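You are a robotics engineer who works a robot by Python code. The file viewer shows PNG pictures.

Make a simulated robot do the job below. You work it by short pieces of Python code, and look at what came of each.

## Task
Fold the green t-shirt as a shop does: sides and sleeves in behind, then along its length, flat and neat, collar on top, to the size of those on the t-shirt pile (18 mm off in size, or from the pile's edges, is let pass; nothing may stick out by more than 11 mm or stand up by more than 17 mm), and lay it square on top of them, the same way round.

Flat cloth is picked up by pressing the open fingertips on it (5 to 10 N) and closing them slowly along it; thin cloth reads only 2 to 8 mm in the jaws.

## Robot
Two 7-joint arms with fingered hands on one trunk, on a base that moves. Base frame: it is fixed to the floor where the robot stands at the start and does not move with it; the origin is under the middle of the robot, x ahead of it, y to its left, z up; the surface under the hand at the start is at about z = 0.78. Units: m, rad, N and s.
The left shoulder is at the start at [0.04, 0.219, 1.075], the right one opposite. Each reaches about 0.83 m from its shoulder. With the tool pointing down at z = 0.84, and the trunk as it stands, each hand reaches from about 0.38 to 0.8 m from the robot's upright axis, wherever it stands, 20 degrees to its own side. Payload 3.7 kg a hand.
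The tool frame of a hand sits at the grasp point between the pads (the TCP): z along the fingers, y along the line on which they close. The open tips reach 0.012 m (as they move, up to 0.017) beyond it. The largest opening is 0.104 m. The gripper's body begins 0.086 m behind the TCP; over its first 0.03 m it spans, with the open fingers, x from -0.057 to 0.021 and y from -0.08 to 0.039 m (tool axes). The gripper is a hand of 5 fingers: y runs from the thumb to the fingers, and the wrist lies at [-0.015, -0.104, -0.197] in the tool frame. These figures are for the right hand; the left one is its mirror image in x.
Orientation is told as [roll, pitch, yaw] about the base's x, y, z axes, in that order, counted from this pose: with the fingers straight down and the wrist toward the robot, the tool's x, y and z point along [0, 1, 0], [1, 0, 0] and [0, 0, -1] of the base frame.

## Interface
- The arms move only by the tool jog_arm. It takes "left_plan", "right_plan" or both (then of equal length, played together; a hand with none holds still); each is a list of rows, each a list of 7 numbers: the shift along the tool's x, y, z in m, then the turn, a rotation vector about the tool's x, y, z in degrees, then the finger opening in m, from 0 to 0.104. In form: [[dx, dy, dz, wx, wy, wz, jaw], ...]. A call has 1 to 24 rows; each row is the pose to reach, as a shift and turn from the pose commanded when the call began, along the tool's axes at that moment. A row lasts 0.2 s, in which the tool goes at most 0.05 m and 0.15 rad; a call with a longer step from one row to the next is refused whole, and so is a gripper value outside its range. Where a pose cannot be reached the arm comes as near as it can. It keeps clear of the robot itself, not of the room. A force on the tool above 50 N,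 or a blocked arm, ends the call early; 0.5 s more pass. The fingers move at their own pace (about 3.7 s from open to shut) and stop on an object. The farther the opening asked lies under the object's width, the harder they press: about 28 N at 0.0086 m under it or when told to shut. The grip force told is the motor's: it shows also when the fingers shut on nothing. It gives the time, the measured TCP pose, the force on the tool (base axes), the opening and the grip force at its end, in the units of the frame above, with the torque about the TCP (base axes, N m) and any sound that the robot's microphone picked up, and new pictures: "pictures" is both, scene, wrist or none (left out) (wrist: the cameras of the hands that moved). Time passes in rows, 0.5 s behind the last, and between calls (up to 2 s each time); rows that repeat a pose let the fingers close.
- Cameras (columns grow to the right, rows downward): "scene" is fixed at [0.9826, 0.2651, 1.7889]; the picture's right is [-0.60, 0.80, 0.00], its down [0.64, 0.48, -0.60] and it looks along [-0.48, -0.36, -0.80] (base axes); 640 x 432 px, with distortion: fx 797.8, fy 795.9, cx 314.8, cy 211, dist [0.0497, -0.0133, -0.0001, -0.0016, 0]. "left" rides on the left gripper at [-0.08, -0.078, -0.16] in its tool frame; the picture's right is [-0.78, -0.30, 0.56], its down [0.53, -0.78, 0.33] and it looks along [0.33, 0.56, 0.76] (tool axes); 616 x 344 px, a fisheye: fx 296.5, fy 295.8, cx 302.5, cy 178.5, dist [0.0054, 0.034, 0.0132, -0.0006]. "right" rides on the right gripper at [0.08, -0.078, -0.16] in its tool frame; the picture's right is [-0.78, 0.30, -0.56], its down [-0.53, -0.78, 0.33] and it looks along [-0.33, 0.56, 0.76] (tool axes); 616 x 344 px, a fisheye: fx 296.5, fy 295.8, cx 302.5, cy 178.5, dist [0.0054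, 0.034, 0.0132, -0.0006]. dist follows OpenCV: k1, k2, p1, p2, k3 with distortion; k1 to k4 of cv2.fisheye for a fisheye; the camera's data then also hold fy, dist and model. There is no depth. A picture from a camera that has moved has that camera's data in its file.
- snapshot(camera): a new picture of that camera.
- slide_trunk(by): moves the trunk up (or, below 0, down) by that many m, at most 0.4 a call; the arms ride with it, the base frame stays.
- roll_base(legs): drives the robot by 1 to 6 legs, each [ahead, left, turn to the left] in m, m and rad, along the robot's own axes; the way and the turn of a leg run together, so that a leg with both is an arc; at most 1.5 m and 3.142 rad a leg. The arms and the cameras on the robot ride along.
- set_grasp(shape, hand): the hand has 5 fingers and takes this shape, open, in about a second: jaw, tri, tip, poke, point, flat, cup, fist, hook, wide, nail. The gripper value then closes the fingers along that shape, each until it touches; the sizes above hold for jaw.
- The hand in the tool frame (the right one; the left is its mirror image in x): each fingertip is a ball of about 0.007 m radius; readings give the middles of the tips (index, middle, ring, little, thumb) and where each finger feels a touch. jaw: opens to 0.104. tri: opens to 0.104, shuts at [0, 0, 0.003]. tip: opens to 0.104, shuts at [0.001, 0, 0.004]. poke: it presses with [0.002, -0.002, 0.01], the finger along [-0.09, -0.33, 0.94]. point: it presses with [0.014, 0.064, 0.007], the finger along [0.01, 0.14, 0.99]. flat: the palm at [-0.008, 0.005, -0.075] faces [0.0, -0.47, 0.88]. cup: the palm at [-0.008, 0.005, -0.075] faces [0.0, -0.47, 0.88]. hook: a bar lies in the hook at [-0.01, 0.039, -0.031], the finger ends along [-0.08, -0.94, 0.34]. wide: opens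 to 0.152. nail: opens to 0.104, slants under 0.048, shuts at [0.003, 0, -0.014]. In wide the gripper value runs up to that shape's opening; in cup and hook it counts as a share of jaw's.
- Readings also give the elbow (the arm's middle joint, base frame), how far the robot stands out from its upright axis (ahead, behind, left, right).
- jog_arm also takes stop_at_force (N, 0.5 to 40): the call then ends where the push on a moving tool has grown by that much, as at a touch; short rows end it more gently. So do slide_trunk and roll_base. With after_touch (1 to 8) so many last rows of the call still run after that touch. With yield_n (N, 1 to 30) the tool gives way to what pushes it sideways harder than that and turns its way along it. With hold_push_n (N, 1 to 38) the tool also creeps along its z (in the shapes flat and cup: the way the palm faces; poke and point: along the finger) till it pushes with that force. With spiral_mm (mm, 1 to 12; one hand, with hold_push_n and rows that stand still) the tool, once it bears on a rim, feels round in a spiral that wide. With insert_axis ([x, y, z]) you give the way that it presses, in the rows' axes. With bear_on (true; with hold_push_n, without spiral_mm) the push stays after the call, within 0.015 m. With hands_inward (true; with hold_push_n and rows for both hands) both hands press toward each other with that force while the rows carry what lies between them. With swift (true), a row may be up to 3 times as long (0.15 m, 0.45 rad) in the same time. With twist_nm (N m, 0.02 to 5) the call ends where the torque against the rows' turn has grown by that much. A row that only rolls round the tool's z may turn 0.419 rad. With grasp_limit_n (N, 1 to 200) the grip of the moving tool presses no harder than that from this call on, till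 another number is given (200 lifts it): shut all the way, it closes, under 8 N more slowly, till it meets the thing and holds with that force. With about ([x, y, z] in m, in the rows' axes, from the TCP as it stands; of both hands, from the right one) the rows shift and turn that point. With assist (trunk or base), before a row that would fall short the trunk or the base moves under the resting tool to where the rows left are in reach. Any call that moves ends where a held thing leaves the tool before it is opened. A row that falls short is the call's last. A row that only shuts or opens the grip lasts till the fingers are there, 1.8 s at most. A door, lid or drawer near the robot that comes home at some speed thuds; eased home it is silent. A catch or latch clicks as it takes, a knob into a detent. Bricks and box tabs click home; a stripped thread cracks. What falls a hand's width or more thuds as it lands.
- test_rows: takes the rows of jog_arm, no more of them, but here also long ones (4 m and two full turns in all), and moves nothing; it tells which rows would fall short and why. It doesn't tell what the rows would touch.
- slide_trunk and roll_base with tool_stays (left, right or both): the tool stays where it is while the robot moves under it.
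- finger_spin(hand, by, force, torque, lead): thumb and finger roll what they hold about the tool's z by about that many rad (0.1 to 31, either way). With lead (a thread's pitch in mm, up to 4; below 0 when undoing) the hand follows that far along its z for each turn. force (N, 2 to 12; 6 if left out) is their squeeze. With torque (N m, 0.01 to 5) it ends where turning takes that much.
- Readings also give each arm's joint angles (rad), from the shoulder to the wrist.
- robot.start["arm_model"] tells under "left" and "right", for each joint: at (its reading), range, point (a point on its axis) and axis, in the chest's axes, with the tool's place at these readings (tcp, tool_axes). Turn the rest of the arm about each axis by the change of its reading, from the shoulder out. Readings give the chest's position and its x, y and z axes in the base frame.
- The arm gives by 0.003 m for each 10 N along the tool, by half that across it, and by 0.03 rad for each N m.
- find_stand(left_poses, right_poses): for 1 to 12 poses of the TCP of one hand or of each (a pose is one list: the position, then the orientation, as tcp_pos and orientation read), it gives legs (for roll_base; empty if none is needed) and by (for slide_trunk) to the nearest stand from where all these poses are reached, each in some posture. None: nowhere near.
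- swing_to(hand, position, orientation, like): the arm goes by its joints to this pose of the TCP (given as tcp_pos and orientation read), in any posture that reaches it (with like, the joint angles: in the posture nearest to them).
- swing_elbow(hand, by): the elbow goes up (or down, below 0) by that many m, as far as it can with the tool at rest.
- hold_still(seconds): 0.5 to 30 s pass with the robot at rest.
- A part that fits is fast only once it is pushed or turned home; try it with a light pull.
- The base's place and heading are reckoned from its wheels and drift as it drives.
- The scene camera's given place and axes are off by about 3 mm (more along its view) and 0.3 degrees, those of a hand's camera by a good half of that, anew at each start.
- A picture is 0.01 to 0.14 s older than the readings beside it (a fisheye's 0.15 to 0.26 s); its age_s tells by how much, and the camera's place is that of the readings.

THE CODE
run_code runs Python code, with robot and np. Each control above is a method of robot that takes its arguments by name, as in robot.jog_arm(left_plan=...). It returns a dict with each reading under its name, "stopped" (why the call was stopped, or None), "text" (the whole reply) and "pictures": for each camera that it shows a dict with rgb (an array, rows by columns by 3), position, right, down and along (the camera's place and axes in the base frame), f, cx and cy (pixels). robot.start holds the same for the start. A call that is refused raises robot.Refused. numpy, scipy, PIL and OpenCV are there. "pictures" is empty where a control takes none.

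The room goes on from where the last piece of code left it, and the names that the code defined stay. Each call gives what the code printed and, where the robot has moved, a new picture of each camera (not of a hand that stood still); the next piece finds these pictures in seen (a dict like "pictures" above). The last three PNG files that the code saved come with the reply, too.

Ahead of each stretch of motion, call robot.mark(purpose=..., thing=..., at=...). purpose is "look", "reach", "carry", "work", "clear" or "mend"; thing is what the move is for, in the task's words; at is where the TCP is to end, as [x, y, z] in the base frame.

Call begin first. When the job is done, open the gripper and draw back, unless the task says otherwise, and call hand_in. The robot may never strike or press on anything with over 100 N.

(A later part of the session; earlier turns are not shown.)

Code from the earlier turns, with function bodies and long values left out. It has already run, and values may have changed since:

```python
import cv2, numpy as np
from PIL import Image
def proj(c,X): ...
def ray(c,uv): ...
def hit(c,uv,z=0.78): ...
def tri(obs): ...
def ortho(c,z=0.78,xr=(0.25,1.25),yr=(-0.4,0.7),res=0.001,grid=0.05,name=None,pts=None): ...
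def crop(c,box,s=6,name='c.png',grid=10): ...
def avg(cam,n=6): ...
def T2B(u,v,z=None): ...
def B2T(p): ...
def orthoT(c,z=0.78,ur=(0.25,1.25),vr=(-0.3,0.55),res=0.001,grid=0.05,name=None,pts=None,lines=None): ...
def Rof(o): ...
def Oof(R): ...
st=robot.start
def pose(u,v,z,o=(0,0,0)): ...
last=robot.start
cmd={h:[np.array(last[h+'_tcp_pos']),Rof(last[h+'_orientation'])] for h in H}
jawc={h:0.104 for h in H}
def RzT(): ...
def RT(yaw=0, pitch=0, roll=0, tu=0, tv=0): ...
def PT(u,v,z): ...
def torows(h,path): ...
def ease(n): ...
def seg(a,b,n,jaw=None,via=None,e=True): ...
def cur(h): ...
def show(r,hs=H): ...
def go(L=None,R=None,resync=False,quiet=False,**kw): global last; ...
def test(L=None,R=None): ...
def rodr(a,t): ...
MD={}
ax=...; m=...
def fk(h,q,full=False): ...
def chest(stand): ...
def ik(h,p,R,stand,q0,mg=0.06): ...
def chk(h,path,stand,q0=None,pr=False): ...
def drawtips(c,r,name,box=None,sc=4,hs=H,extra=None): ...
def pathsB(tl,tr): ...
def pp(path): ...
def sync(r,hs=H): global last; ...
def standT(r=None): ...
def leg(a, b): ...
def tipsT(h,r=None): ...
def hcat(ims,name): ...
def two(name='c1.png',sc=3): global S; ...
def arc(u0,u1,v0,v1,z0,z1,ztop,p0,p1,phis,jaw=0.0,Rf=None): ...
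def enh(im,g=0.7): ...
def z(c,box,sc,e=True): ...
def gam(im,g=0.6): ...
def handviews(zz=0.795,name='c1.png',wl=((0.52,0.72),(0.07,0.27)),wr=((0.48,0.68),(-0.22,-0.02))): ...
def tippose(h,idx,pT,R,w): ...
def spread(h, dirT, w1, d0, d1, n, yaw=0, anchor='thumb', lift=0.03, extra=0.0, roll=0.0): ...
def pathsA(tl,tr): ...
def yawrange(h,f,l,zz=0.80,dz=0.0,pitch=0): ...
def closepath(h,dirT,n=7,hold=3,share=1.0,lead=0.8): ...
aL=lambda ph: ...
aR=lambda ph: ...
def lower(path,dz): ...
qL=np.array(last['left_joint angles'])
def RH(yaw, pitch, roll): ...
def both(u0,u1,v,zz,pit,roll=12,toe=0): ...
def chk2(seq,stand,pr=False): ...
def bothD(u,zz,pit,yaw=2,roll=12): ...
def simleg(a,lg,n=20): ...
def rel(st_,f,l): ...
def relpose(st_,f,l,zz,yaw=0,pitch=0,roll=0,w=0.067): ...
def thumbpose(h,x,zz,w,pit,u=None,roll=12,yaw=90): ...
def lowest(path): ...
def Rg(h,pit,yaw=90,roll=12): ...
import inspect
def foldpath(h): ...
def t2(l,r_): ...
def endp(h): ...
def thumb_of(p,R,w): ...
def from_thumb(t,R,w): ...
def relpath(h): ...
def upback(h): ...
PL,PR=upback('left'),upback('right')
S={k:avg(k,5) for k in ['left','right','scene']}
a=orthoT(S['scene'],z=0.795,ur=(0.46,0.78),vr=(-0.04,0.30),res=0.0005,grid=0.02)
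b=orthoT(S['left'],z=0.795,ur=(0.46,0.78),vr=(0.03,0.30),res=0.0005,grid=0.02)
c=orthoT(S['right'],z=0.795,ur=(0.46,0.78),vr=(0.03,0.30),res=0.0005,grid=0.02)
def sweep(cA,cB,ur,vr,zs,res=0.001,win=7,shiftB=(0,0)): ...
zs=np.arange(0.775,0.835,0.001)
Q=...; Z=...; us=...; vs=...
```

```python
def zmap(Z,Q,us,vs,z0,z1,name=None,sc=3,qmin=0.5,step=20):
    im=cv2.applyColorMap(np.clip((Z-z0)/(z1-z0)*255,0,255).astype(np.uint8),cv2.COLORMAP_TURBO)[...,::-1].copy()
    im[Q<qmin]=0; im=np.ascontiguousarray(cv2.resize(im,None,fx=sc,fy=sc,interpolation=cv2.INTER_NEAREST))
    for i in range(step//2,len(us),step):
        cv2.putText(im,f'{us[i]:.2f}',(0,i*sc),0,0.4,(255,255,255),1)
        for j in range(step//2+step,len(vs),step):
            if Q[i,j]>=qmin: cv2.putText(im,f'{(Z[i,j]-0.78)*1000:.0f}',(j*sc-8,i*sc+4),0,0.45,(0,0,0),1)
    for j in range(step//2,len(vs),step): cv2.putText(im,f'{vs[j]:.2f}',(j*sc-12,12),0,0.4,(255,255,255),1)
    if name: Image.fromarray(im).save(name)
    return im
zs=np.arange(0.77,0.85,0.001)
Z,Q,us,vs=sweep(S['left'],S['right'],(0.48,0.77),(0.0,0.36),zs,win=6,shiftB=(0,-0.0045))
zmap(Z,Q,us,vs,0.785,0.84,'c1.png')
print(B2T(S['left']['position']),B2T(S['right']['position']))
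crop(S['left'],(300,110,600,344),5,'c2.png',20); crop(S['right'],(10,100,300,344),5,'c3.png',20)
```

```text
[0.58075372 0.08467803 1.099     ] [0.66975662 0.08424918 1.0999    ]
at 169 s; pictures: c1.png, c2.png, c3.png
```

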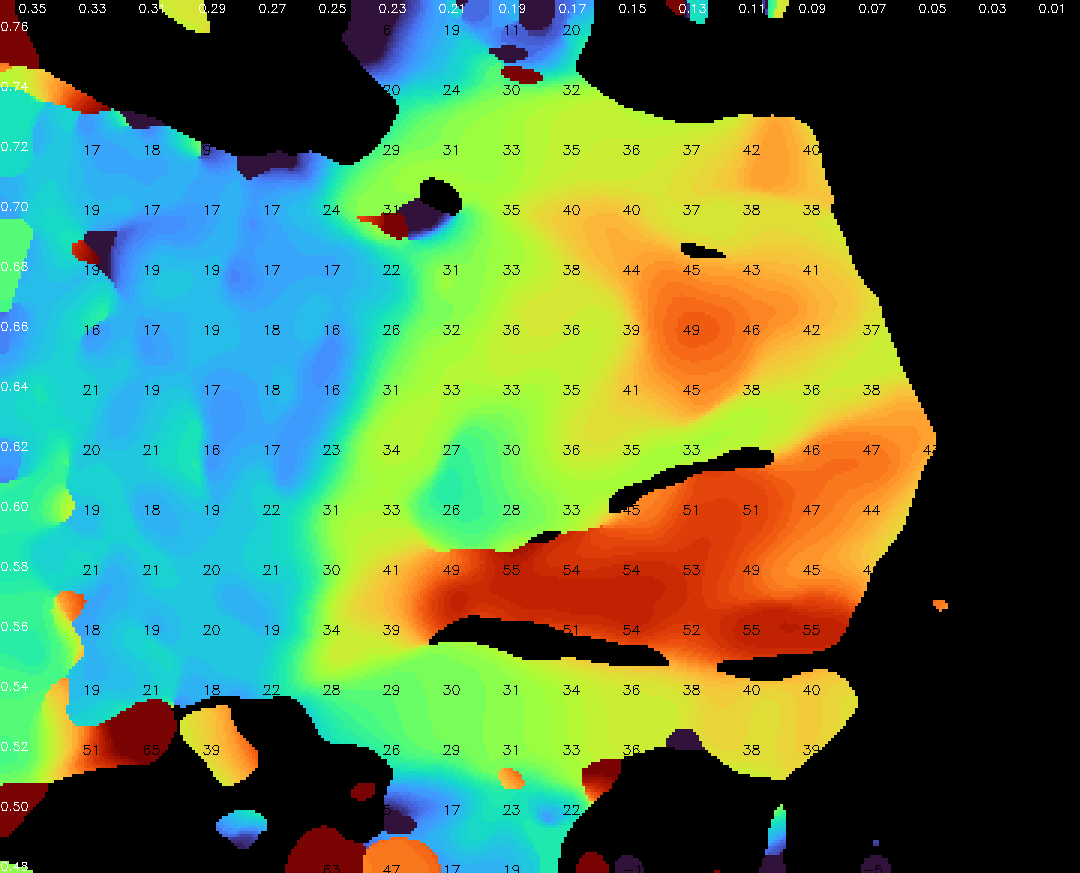

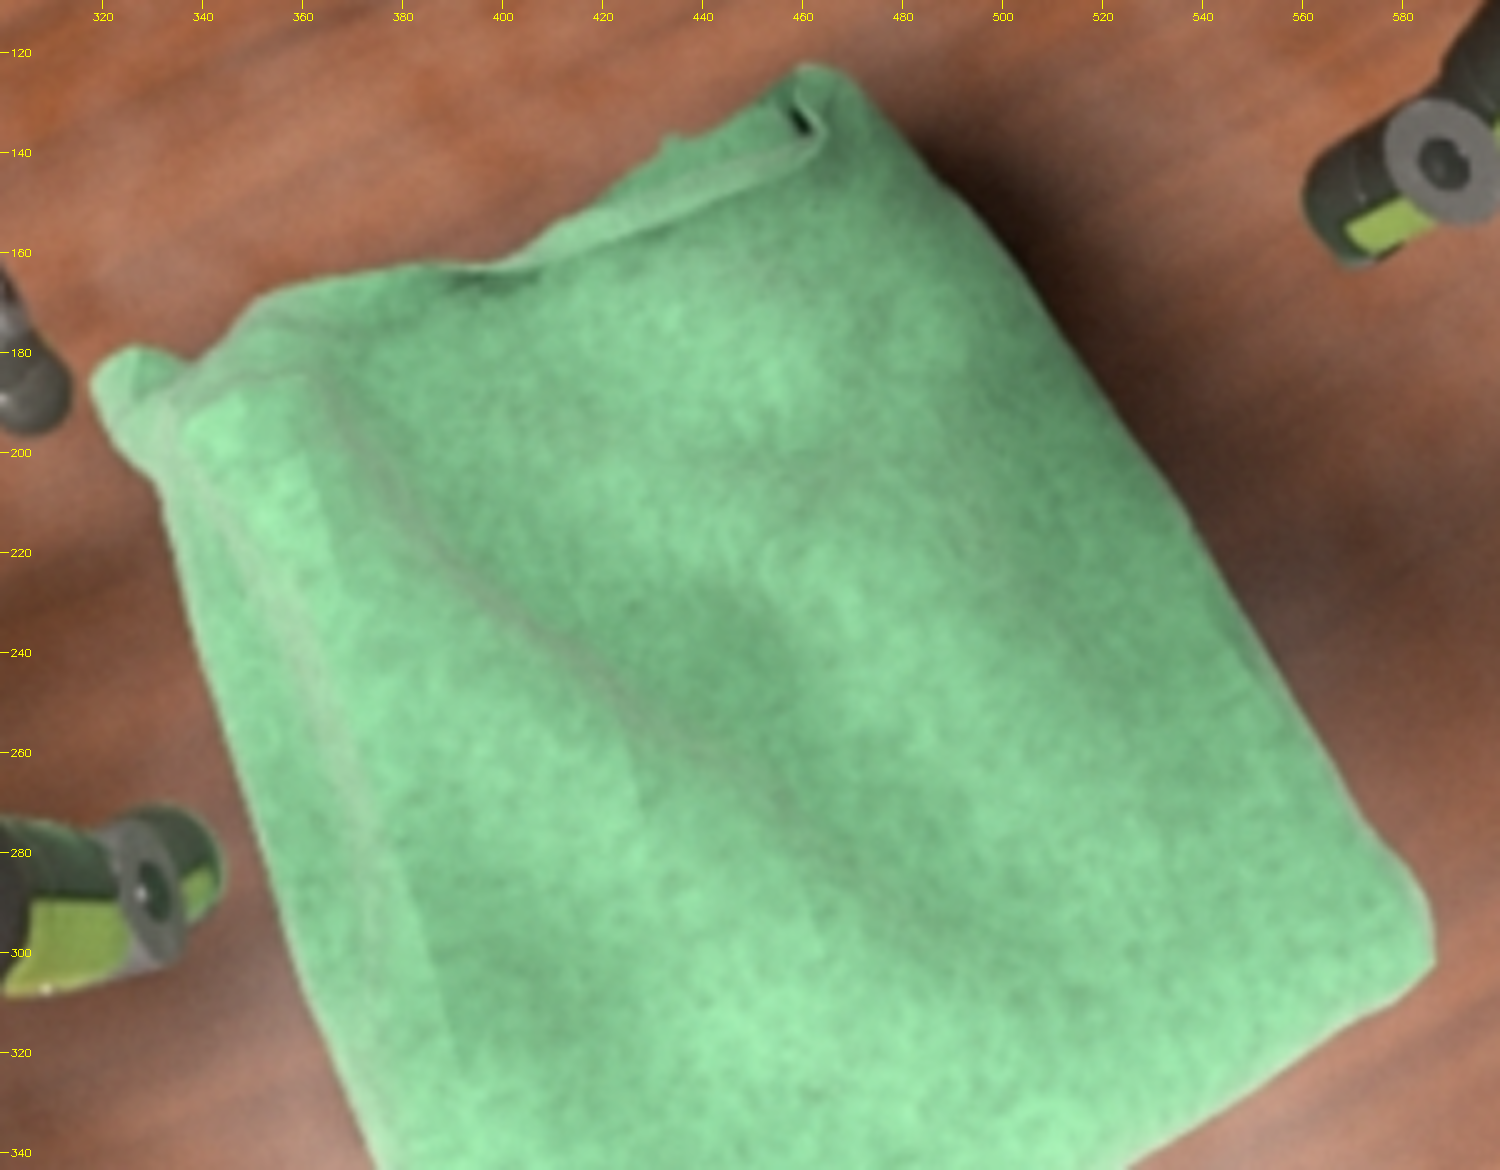

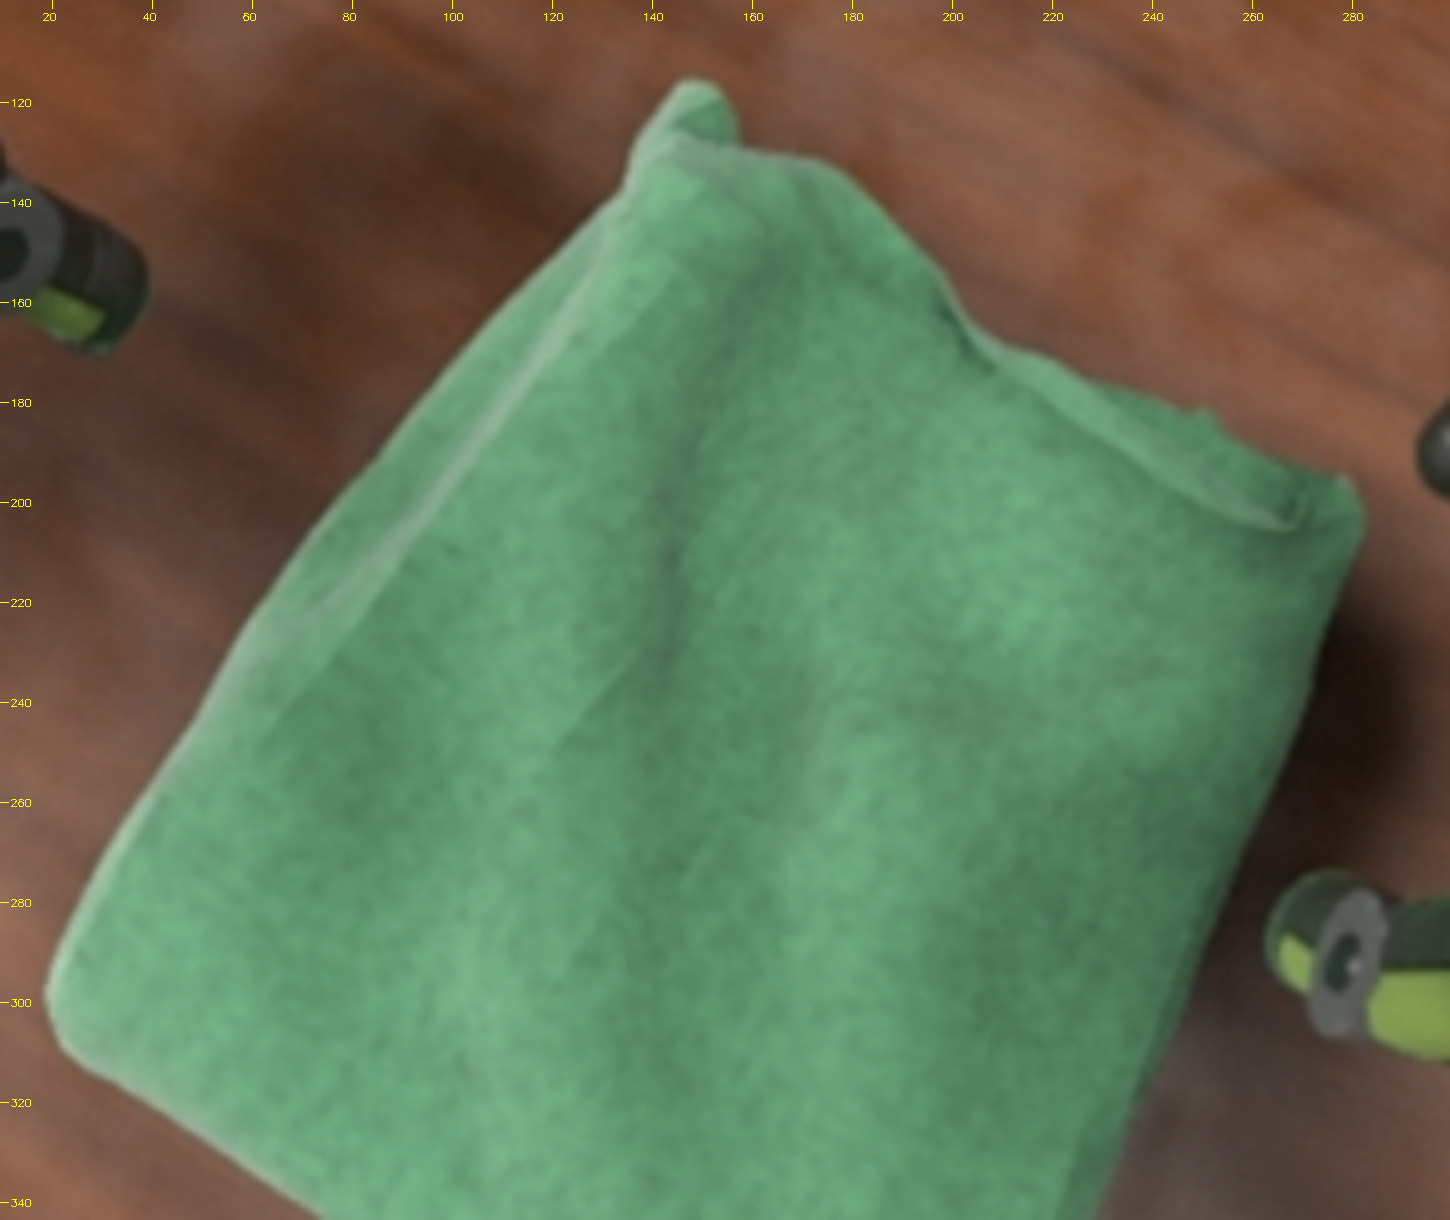

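```python
S['scene']=avg('scene',12)
c=dict(S['scene']); c['rgb']=enh(c['rgb'],0.6)
crop(c,(260,270,420,432),7,'c1.png',20)
X,e=tri([(S['scene'],(406,407)),(S['right'],(148,116.5))]); print(B2T(X),e)
X,e=tri([(S['scene'],(406,407)),(S['left'],(318.5,186))]); print(B2T(X),e)
Z,Q,us,vs=sweep(S['left'],S['right'],(0.50,0.64),(0.05,0.28),np.arange(0.785,0.85,0.001),res=0.0005,win=6,shiftB=(0,-0.0045))
zmap(Z-0.018,Q,us,vs,0.78,0.825,'c2.png',sc=3,qmin=0.55,step=20)
```

```text
[0.52749787 0.2493917  0.79338922] [array([-1.5,  1.8]), array([-2.1, -1.3])]
[0.53106992 0.25001122 0.80069481] [array([-2.7,  1.5]), array([-3.5,  0.4])]
at 169 s; pictures: c1.png, c2.png
```

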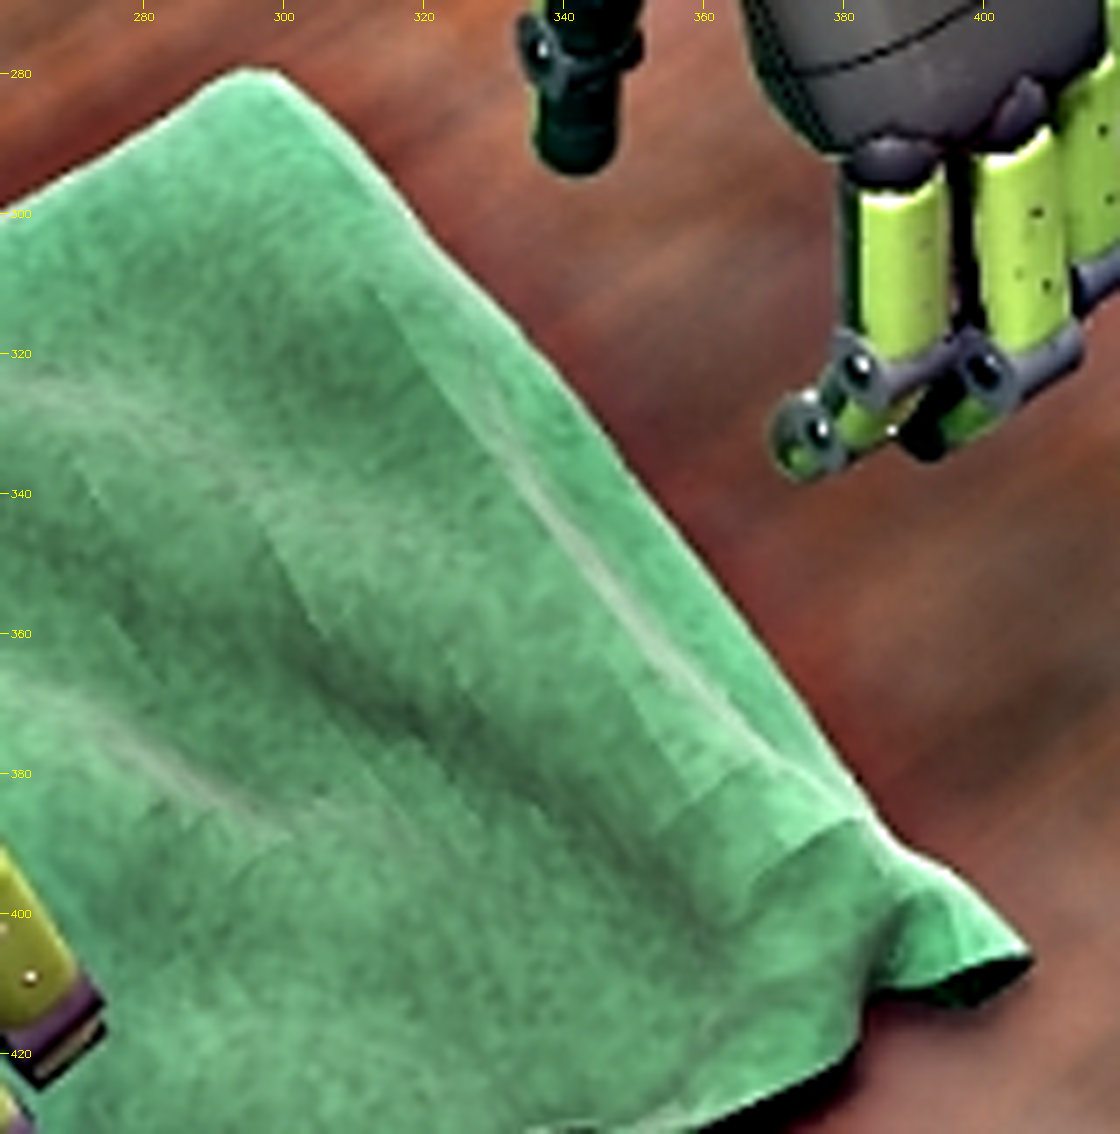

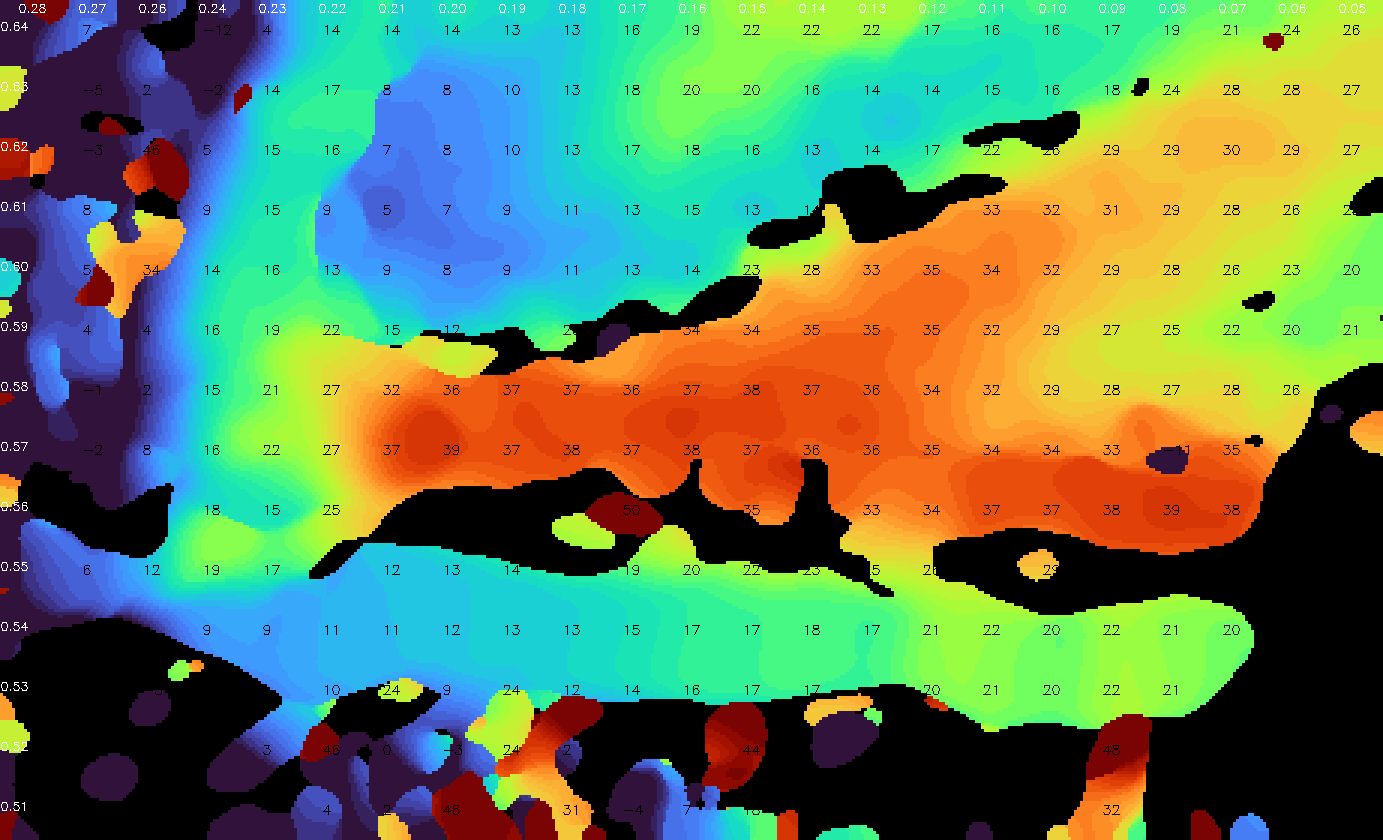

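```python
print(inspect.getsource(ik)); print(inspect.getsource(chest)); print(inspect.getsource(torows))
print(MD['left']['range'])
st=standT(); print(st)
qL=np.array(last['left_joint angles'])
for y0 in (240,255,270):
    pre=seg(cur('left'),(PT(0.62,0.095,0.86),RT(yaw=180),0.104),6)+[(PT(0.62,0.095,0.85),RT(yaw=y),0.104) for y in np.linspace(190,y0,6)]
    rot=[(PT(0.62,0.095*(1-t),0.785),RT(yaw=y0-180*t),0.104) for t in np.linspace(0,1,13)]
    print(y0,chk('left',pre+rot,st,qL,pr=(y0==255)))
```

```text
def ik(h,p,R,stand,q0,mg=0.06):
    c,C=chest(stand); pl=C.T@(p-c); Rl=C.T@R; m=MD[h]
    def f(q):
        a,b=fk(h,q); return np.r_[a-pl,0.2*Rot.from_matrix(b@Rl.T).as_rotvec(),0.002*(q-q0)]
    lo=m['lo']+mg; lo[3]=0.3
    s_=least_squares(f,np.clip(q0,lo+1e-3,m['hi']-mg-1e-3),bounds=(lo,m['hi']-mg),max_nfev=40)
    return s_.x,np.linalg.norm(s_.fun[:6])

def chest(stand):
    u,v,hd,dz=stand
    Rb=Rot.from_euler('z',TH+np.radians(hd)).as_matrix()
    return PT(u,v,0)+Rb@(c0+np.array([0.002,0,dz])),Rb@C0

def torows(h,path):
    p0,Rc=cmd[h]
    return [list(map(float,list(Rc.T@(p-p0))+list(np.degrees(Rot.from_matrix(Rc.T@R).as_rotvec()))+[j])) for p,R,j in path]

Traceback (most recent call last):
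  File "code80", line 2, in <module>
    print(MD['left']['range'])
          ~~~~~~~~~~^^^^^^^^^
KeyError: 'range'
at 169 s; pictures: none, as the robot has not moved
```

```python
print(MD['left']['lo'],MD['left']['hi'])
st=standT(); print(st)
qL=np.array(last['left_joint angles'])
for y0 in (240,255,270):
    pre=seg(cur('left'),(PT(0.62,0.095,0.86),RT(yaw=180),0.104),6)+[(PT(0.62,0.095,0.85),RT(yaw=y),0.104) for y in np.linspace(190,y0,6)]
    rot=[(PT(0.62,0.095*(1-t),0.785),RT(yaw=y0-180*t),0.104) for t in np.linspace(0,1,13)]
    print(y0,chk('left',pre+rot,st,qL,pr=(y0==255)))
```

```text
[-1.15192 -0.40143 -2.56563  0.03491 -2.86234 -2.00713 -3.00197] [2.96706 2.56563 2.56563 2.51327 2.86234 2.00713 3.00197]
(np.float64(0.6175974853560207), np.float64(-0.412360614125452), np.float64(89.61369648505935), np.float64(-0.043299999999999894))
240 [0, 0, 0, 0, 0, 0, 0, 0, 0, 0, 1, 3, 0, 0, 0, 0, 0, 0, 0, 0, 0, 0, 0, 0, 0]
   [ 1.69  0.53 -1.5   1.62 -1.99  1.38 -1.75] 0 elbow [ 0.26 -0.09  1.07] wrist [0.51 0.06 1.1 ]
   [ 1.7   0.42 -1.55  1.61 -2.03  1.57 -1.44] 0 elbow [ 0.29 -0.07  1.07] wrist [0.56 0.05 1.09]
   [ 1.69  0.28 -1.58  1.53 -2.01  1.79 -1.13] 0 elbow [ 0.33 -0.06  1.07] wrist [0.61 0.05 1.08]
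   [ 1.69  0.13 -1.62  1.39 -1.92  1.95 -0.84] 0 elbow [ 0.38 -0.05  1.07] wrist [0.65 0.05 1.07]
   [ 1.77 -0.01 -1.8   1.22 -1.66  1.95 -0.6 ] 0 elbow [ 0.42 -0.06  1.09] wrist [0.69 0.07 1.06]
   [ 1.81 -0.11 -1.92  1.08 -1.47  1.95 -0.48] 0 elbow [ 0.46 -0.06  1.1 ] wrist [0.71 0.08 1.05]
   [ 1.8  -0.16 -1.99  0.98 -1.34  1.95 -0.37] 0 elbow [ 0.47 -0.07  1.09] wrist [0.71 0.09 1.04]
   [ 1.82 -0.22 -2.11  0.85 -1.13  1.95 -0.25] 0 elbow [ 0.49 -0.07  1.1 ] wrist [0.71 0.11 1.04]
   [ 1.84 -0.28 -2.28  0.72 -0.88  1.95 -0.15] 0 elbow [ 0.5  -0.08  1.1 ] wrist [0.7  0.13 1.04]
   [ 1.85 -0.34 -2.51  0.61 -0.57  1.95 -0.05] 1 elbow [ 0.52 -0.08  1.1 ] wrist [0.69 0.15 1.04]
   [ 1.83 -0.32 -2.51  0.58 -0.46  1.95  0.15] 3 elbow [ 0.51 -0.08  1.09] wrist [0.67 0.16 1.04]
   [ 1.81 -0.29 -2.51  0.53 -0.36  1.95  0.35] 2 elbow [ 0.5  -0.07  1.09] wrist [0.66 0.17 1.04]
   [ 1.64 -0.32 -2.51  0.41 -0.44  1.91  0.32] 0 elbow [ 0.51 -0.07  1.04] wrist [0.66 0.17 0.97]
   [ 1.71 -0.32 -2.51  0.58 -0.54  1.86  0.14] 0 elbow [ 0.51 -0.07  1.06] wrist [0.68 0.15 0.97]
   [ 1.79 -0.33 -2.5   0.76 -0.64  1.78 -0.02] 0 elbow [ 0.51 -0.08  1.08] wrist [0.69 0.13 0.97]
   [ 1.86 -0.32 -2.49  0.93 -0.74  1.69 -0.17] 0 elbow [ 0.51 -0.08  1.1 ] wrist [0.7  0.1  0.97]
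   [ 1.93 -0.32 -2.47  1.1  -0.86  1.59 -0.3 ] 0 elbow [ 0.51 -0.09  1.12] wrist [0.71 0.07 0.97]
   [ 2.   -0.3  -2.45  1.27 -0.98  1.48 -0.41] 0 elbow [ 0.51 -0.09  1.14] wrist [0.71 0.04 0.97]
   [ 2.06 -0.29 -2.43  1.43 -1.11  1.36 -0.5 ] 0 elbow [ 0.5  -0.1   1.16] wrist [0.7  0.01 0.97]
   [ 2.12 -0.26 -2.42  1.58 -1.26  1.24 -0.58] 0 elbow [ 0.5  -0.1   1.18] wrist [ 0.69 -0.02  0.97]
   [ 2.17 -0.23 -2.42  1.71 -1.42  1.12 -0.66] 0 elbow [ 0.49 -0.11  1.19] wrist [ 0.67 -0.04  0.97]
   [ 2.2  -0.2  -2.43  1.83 -1.61  1.   -0.72] 0 elbow [ 0.48 -0.11  1.2 ] wrist [ 0.65 -0.06  0.97]
   [ 2.23 -0.16 -2.44  1.94 -1.81  0.88 -0.77] 0 elbow [ 0.46 -0.11  1.21] wrist [ 0.63 -0.07  0.97]
   [ 2.24 -0.1  -2.46  2.01 -2.03  0.78 -0.84] 0 elbow [ 0.44 -0.11  1.21] wrist [ 0.6  -0.08  0.97]
   [ 2.23 -0.02 -2.48  2.06 -2.24  0.67 -0.94] 0 elbow [ 0.42 -0.11  1.21] wrist [ 0.58 -0.08  0.97]
255 [0, 0, 0, 0, 0, 0, 0, 0, 0, 1, 3, 2, 0, 0, 0, 0, 0, 0, 0, 0, 0, 0, 0, 0, 0]
270 [0, 0, 0, 0, 0, 0, 0, 0, 0, 3, 2, 0, 0, 0, 0, 0, 0, 0, 0, 0, 0, 0, 0, 0, 0]
at 169 s; pictures: none, as the robot has not moved
```

```python
robot.mark(purpose="reach",thing="green t-shirt: spread hand on the folded packet to turn it",at=[float(x) for x in PT(0.62,0.10,0.79)])
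r=robot.set_grasp(shape='wide',hand='left'); last=r
print(r['text'][:1500])
print(r['left_fingertips'],r['left_grip_width'],r['left_tcp_pos'],cmd['left'][0])
```

```text
t: 170.0
left_tcp_pos: [0.5559, 0.0101, 0.9223]
left_orientation: [-0.209, 0.049, 1.311]
left_force: [0.0, 0.2, -0.2]
left_wrist_torque: [-0.02, -0.01, -0.01]
left_grip_width: 0.1473
left_grasp_force: 0.0
left_shape: wide
left_fingertips: [[-0.0059, 0.0816, -0.0136], [0.011, 0.0811, -0.0103], [0.0287, 0.0807, -0.0143], [0.0457, 0.0743, -0.032], [0.0011, -0.0816, -0.0144]]
left_joint angles: [1.667, 0.572, -1.468, 1.557, -1.894, 1.26, -2.033]
left_elbow: [0.2142, -0.1571, 1.0598]
right_tcp_pos: [0.731, -0.0359, 0.9227]
right_orientation: [0.202, 0.049, 1.309]
right_force: [0.5, 0.2, -0.4]
right_wrist_torque: [-0.01, 0.08, 0.02]
right_grip_width: 0.0542
right_grasp_force: 0.2
right_shape: jaw
right_fingertips: [[0.0061, 0.0338, 0.0041], [-0.0113, 0.0344, 0.0041], [-0.028, 0.0349, 0.0002], [-0.043, 0.0369, -0.0121], [-0.0003, -0.0358, 0.0025]]
right_joint angles: [1.52, 0.555, -1.25, 1.553, -2.004, 1.389, -2.107]
right_elbow: [0.9339, -0.3479, 1.024]
trunk travel left (down, up): [-0.267, 0.204]
robot x, y, heading: [0.4908, -0.5573, 1.304]
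stands out: [0.66, 0.42, 0.44, 0.45]
chest position: [0.4881, -0.5764, 1.0336]
chest axes: [[0.2602, 0.9654, 0.0166], [-0.9656, 0.2602, 0.0], [-0.0043, -0.016, 0.9999]]
[[-0.0059, 0.0816, -0.0136], [0.011, 0.0811, -0.0103], [0.0287, 0.0807, -0.0143], [0.0457, 0.0743, -0.032], [0.0011, -0.0816, -0.0144]] 0.1473 [0.5559, 0.0101, 0.9223] [0.55558112 0.00739037 0.925     ]
at 170 s; pictures: scene, left
```

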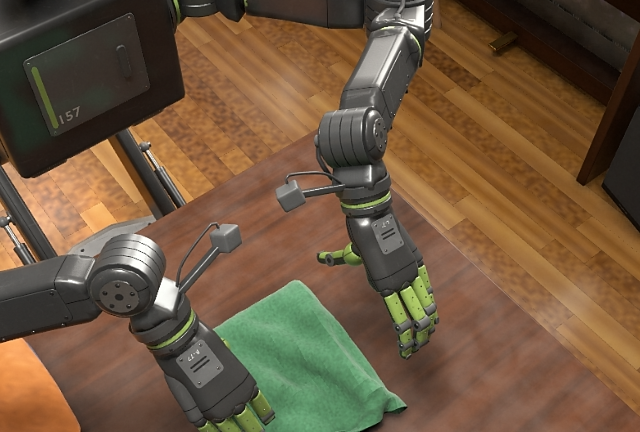

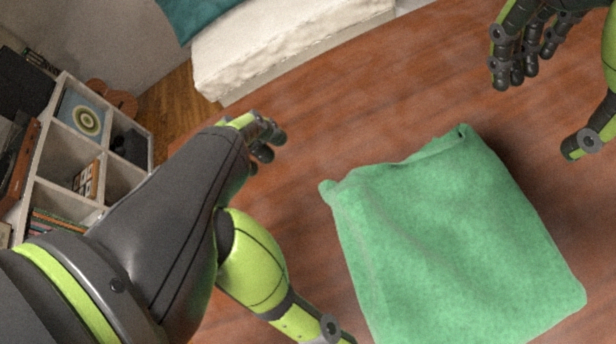

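```python
jawc['left']=0.152
def trap(n,k=(0.35,0.7)):
    w=np.ones(n); 
    for i,x in enumerate(k): w[i]=x; w[-1-i]=x
    return np.cumsum(w)/w.sum()
CU,CV=0.625,0.102
a=cur('left'); p0=B2T(a[0]); ts=trap(24)
PL=[]
for t in ts:
    s=min(1,t*1.25); s=s*s*(3-2*s)
    PL.append((PT(p0[0]+(CU-p0[0])*s,p0[1]+(CV-p0[1])*s,p0[2]+(0.83-p0[2])*min(1,t*1.15)),RT(yaw=90+163*t,pitch=3+(0.7-3)*t,roll=-12*(1-min(1,t*1.5))),0.152))
PR=seg(cur('right'),(PT(0.93,0.0,0.965),Rg('right',0),0.104),12); PR+= [PR[-1]]*12
test(PL,PR)
print(chk('left',PL,standT(),np.array(last['left_joint angles'])))
```

```text
left hand would fall short: row 18, 19, 20, 21, 22, 23, 24 (row 18: joint 2, 6 at its end (1 is at the shoulder); short by 0.003 m and 0.07 rad; no clear posture reaches the last pose from here; it does with the base 0.1 m ahead and 0.0 to the left; it does with the tool turned by [0.436, -0.279, 0.0] rad about the base axes; with assist the robot looks for a place from which the rows are in reach)
left fingertips at the last pose, as now bent (base frame): [[0.582, -0.126, 0.839], [0.597, -0.134, 0.836], [0.612, -0.142, 0.839], [0.629, -0.146, 0.859], [0.674, 0.01, 0.842]]
right fingertips at the last pose, as now bent (base frame): [[0.903, -0.202, 0.96], [0.919, -0.205, 0.956], [0.936, -0.21, 0.957], [0.953, -0.212, 0.965], [0.89, -0.271, 0.959]]
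[0, 0, 0, 0, 0, 0, 0, 0, 0, 0, 0, 0, 0, 0, 0, 0, 0, 0, 0, 1, 3, 4, 4, 4]
at 170 s; pictures: scene
```

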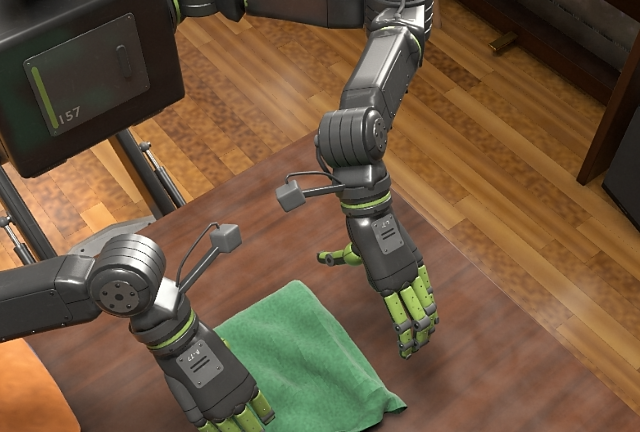

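```python
def marg(h,path,stand,q0):
    q=np.array(q0); out=[]; m=MD[h]
    for p,R,*_ in path:
        q,e=ik(h,p,R,stand,q,mg=0.2); out.append(e)
    return round(max(out)*1000,1)
qL=np.array(last['left_joint angles'])
def mk(y0,cu=CU,cv=CV):
    pre=[(PT(cu,cv,0.83),RT(yaw=y),0) for y in np.linspace(100,y0,10)]
    rot=[(PT(cu,cv*(1-t),0.786),RT(yaw=y0-180*t),0) for t in np.linspace(0,1,10)]
    return pre+rot
for du in (0,0.08,0.16):
    for dz in (-0.043,0.03,0.1,0.16):
        print(du,dz,[marg('left',mk(y0),(0.618+du,-0.412,89.6,dz),qL) for y0 in (235,250,265)])
```

```text
0 -0.043 [np.float64(21.4), np.float64(21.5), np.float64(21.3)]
0 0.03 [np.float64(19.7), np.float64(18.3), np.float64(18.1)]
0 0.1 [np.float64(27.9), np.float64(27.8), np.float64(24.9)]
0 0.16 [np.float64(41.1), np.float64(41.5), np.float64(39.0)]
0.08 -0.043 [np.float64(6.0), np.float64(6.5), np.float64(6.8)]
0.08 0.03 [np.float64(0.0), np.float64(0.0), np.float64(0.0)]
0.08 0.1 [np.float64(5.1), np.float64(8.0), np.float64(4.2)]
0.08 0.16 [np.float64(17.6), np.float64(20.9), np.float64(19.8)]
0.16 -0.043 [np.float64(0.0), np.float64(1.6), np.float64(1.6)]
0.16 0.03 [np.float64(0.0), np.float64(0.0), np.float64(0.0)]
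0.16 0.1 [np.float64(7.4), np.float64(8.3), np.float64(13.1)]
0.16 0.16 [np.float64(19.4), np.float64(20.7), np.float64(26.2)]
at 170 s; pictures: none, as the robot has not moved
```

```python
robot.mark(purpose="reach",thing="green t-shirt: spread hand on the folded packet to turn it",at=[float(x) for x in PT(CU,CV,0.79)])
st=standT()
r=robot.roll_base(legs=[leg(st[:3],(0.715,-0.412,90.0))]); sync(r); print(r['stopped'],standT())
r=robot.slide_trunk(by=0.06); sync(r); print(r['stopped'],standT()); show(r)
S={k:avg(k,4) for k in ['left','right','scene']}
a=orthoT(S['scene'],z=0.795,ur=(0.46,0.78),vr=(-0.04,0.30),res=0.0006,grid=0.02)
b=orthoT(S['left'],z=0.795,ur=(0.46,0.78),vr=(-0.04,0.30),res=0.0006,grid=0.02)
c=orthoT(S['right'],z=0.795,ur=(0.46,0.78),vr=(-0.04,0.30),res=0.0006,grid=0.02)
hcat([enh(a),enh(b),enh(c)],'c2.png')
```

```text
None (np.float64(0.7189993735281959), np.float64(-0.4146643231169781), np.float64(90.18665428019018), np.float64(-0.04339999999999988))
None (np.float64(0.7191217244154436), np.float64(-0.41473524744559476), np.float64(90.18665428019018), np.float64(0.015300000000000091))
t 172.9 stopped None
left T [0.6304 0.1529 0.9814] cmdT [0.6304 0.1529 0.9814] rpyT [-12.    2.8  90.4] F [0.5, 0.4, -0.3] w 0.1512 gf 0.0
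   tipsT [[0.6327, 0.2352, 0.9919], [0.6159, 0.2362, 0.9877], [0.5995, 0.2369, 0.9876], [0.6282, 0.0693, 1.0005]] q [1.67, 0.572, -1.473, 1.555, -1.888, 1.258, -2.035]
right T [0.8121 0.1546 0.981 ] cmdT [0.8121 0.1546 0.981 ] rpyT [11.9  2.9 90.2] F [0.4, 0.1, -0.3] w 0.0542 gf 0.1
   tipsT [[0.8051, 0.1882, 0.9765], [0.8221, 0.1887, 0.9729], [0.8393, 0.1892, 0.9733], [0.8119, 0.1187, 0.9803]] q [1.522, 0.56, -1.253, 1.553, -1.998, 1.381, -2.107]
at 173 s; pictures: scene, right, left, c2.png
```

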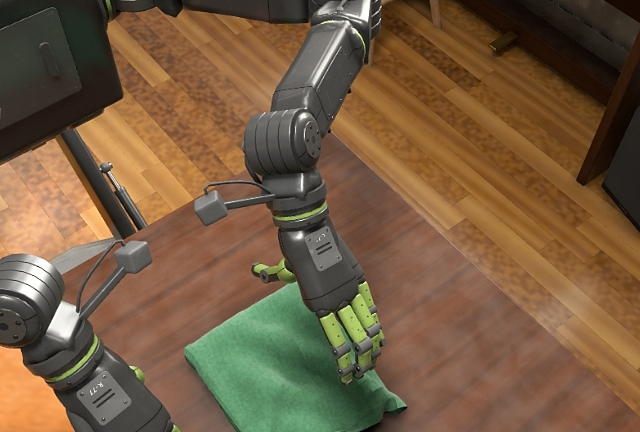

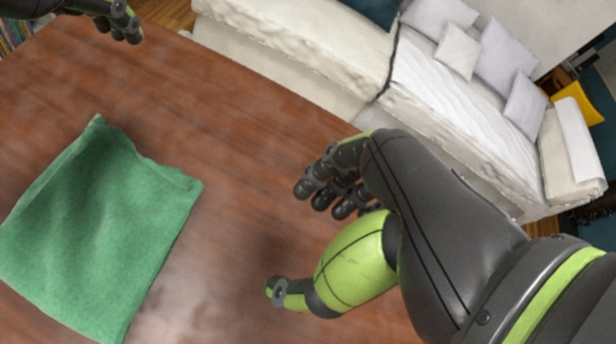

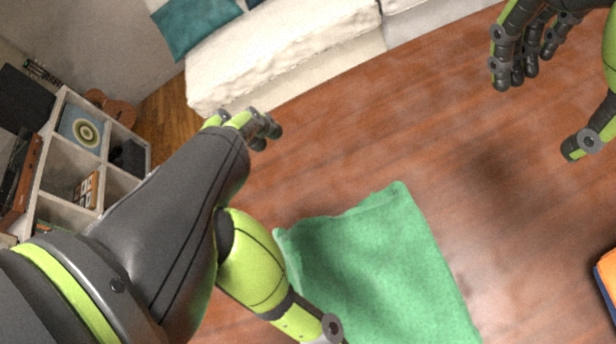

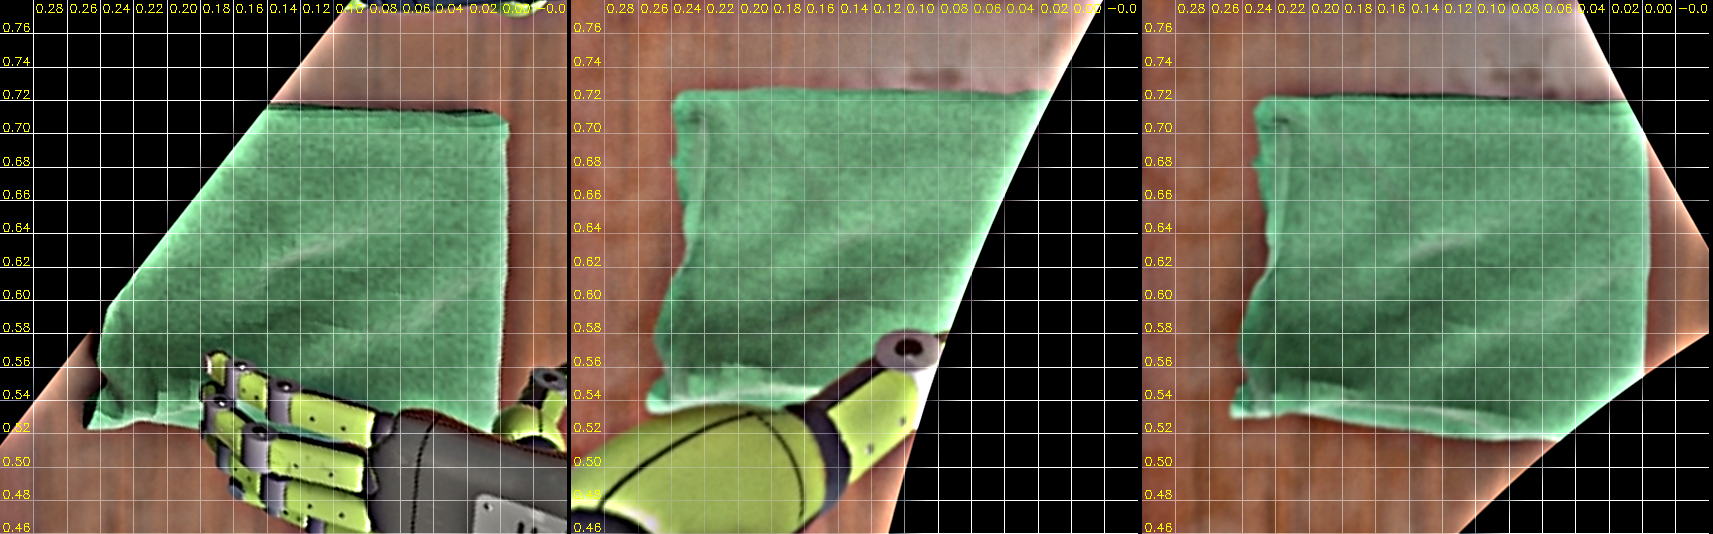

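```python
a=cur('left'); p0=B2T(a[0]); ts=trap(24)
PL=[]
for t in ts:
    s=min(1,t*1.25); s=s*s*(3-2*s)
    PL.append((PT(p0[0]+(CU-p0[0])*s,p0[1]+(CV-p0[1])*s,p0[2]+(0.822-p0[2])*(1-(1-t)**1.8)),RT(yaw=90+165*t,pitch=3+(0.7-3)*t,roll=-12*(1-min(1,t*1.5))),0.152))
PR=seg(cur('right'),(PT(0.96,0.02,0.99),Rg('right',0),0.104),12); PR+= [PR[-1]]*12
test(PL,PR)
rot=[(PT(CU+(0.675-CU)*t,CV*(1-t),0.786),RT(yaw=255-180*t,pitch=0.7),0.152) for t in np.linspace(0,1,10)]
test(PL[2::3]+rot)
print(chk('left',PL[2::3]+rot,standT(),np.array(last['left_joint angles']),pr=True))
```

```text
every row is in reach
left fingertips at the last pose, as now bent (base frame): [[0.584, -0.13, 0.835], [0.598, -0.14, 0.834], [0.612, -0.149, 0.838], [0.631, -0.15, 0.856], [0.672, 0.011, 0.838]]
right fingertips at the last pose, as now bent (base frame): [[0.936, -0.193, 0.988], [0.952, -0.196, 0.984], [0.969, -0.201, 0.985], [0.986, -0.203, 0.993], [0.924, -0.262, 0.987]]
every row is in reach
left fingertips at the last pose, as now bent (base frame): [[0.698, -0.105, 0.799], [0.684, -0.096, 0.798], [0.67, -0.087, 0.802], [0.651, -0.086, 0.82], [0.61, -0.246, 0.802]]
   [ 1.66  0.53 -1.53  1.61 -2.05  1.37 -1.69] 0 elbow [ 0.36 -0.09  1.12] wrist [0.6  0.06 1.14]
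   [ 1.63  0.43 -1.59  1.61 -2.14  1.61 -1.28] 0 elbow [ 0.38 -0.08  1.11] wrist [0.64 0.06 1.11]
   [ 1.57  0.32 -1.61  1.51 -2.11  1.83 -0.94] 0 elbow [ 0.42 -0.07  1.09] wrist [0.68 0.06 1.08]
   [ 1.57  0.22 -1.69  1.36 -1.93  1.95 -0.6 ] 0 elbow [ 0.45 -0.06  1.09] wrist [0.7  0.08 1.06]
   [ 1.6   0.13 -1.82  1.17 -1.63  1.95 -0.31] 0 elbow [ 0.48 -0.06  1.1 ] wrist [0.71 0.11 1.04]
   [ 1.59  0.08 -1.88  0.99 -1.41  1.95 -0.04] 0 elbow [ 0.49 -0.06  1.09] wrist [0.7  0.14 1.02]
   [ 1.55  0.05 -1.87  0.83 -1.24  1.95  0.23] 0 elbow [ 0.5  -0.06  1.08] wrist [0.68 0.17 1.01]
   [ 1.52  0.06 -1.84  0.75 -1.15  1.93  0.43] 0 elbow [ 0.5  -0.06  1.07] wrist [0.66 0.18 1.01]
   [ 1.46  0.03 -1.86  0.68 -1.18  1.89  0.39] 0 elbow [ 0.51 -0.06  1.05] wrist [0.66 0.18 0.97]
   [ 1.49  0.04 -1.91  0.87 -1.28  1.88  0.2 ] 0 elbow [ 0.5  -0.06  1.06] wrist [0.69 0.15 0.97]
   [ 1.54  0.06 -1.96  1.06 -1.4   1.85  0.02] 0 elbow [ 0.5  -0.06  1.07] wrist [0.71 0.11 0.97]
   [ 1.58  0.08 -2.    1.26 -1.52  1.79 -0.16] 0 elbow [ 0.49 -0.06  1.09] wrist [0.73 0.07 0.97]
   [ 1.63  0.11 -2.05  1.46 -1.66  1.71 -0.32] 0 elbow [ 0.48 -0.06  1.1 ] wrist [0.73 0.03 0.97]
   [ 1.68  0.14 -2.09  1.64 -1.81  1.61 -0.49] 0 elbow [ 0.47 -0.06  1.11] wrist [ 0.72 -0.    0.97]
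   [ 1.73  0.18 -2.14  1.8  -1.97  1.49 -0.65] 0 elbow [ 0.46 -0.06  1.13] wrist [ 0.71 -0.04  0.97]
   [ 1.77  0.22 -2.2   1.92 -2.14  1.34 -0.83] 0 elbow [ 0.44 -0.06  1.14] wrist [ 0.69 -0.06  0.97]
   [ 1.81  0.28 -2.25  2.02 -2.3   1.16 -1.02] 0 elbow [ 0.43 -0.07  1.15] wrist [ 0.66 -0.07  0.97]
   [ 1.85  0.32 -2.31  2.07 -2.45  0.94 -1.23] 0 elbow [ 0.41 -0.08  1.16] wrist [ 0.64 -0.08  0.97]
[0, 0, 0, 0, 0, 0, 0, 0, 0, 0, 0, 0, 0, 0, 0, 0, 0, 0]
at 173 s; pictures: scene
```

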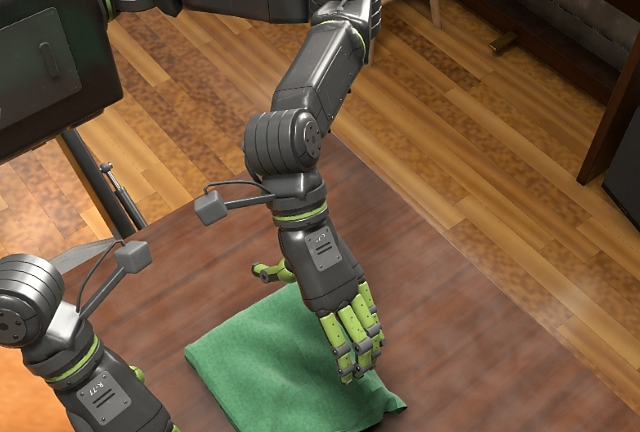

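```python
robot.mark(purpose="reach",thing="green t-shirt: spread hand on the folded packet to turn it",at=[float(x) for x in PT(CU,CV,0.79)])
r=go(PL,PR)
print(r['left_wrist_torque'])
S={k:avg(k,4) for k in ['left','right','scene']}
a=orthoT(S['scene'],z=0.80,ur=(0.46,0.78),vr=(-0.04,0.30),res=0.0006,grid=0.02,pts=list(tipsT('left')[[0,1,2,4]]))
b=orthoT(S['left'],z=0.80,ur=(0.46,0.78),vr=(-0.04,0.30),res=0.0006,grid=0.02,pts=list(tipsT('left')[[0,1,2,4]]))
c=orthoT(S['right'],z=0.80,ur=(0.46,0.78),vr=(-0.04,0.30),res=0.0006,grid=0.02,pts=list(tipsT('left')[[0,1,2,4]]))
hcat([enh(a),enh(b),enh(c)],'c2.png')
```

```text
t 178.4 stopped None
left T [0.6259 0.1006 0.8232] cmdT [0.625 0.102 0.822] rpyT [  -0.3    2.1 -105.2] F [0.4, 0.0, 0.2] w 0.1512 gf 0.1
   tipsT [[0.5987, 0.023, 0.8338], [0.6151, 0.0171, 0.8331], [0.6304, 0.012, 0.8364], [0.6475, 0.1816, 0.8415]] q [1.47, -0.147, -1.831, 0.281, -1.26, 2.025, 0.169]
right T [0.9607 0.0198 0.9905] cmdT [0.96 0.02 0.99] rpyT [11.9  0.  89.8] F [0.6, 0.0, -0.7] w 0.1032 gf 0.1
   tipsT [[0.955, 0.0781, 0.9893], [0.9706, 0.0783, 0.9843], [0.9888, 0.0798, 0.9843], [0.9601, -0.0396, 0.9883]] q [1.445, 1.211, -1.124, 2.145, -1.831, 1.349, -2.135]
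[0.0, 0.04, -0.02]
at 178 s; pictures: scene, right, left, c2.png
```

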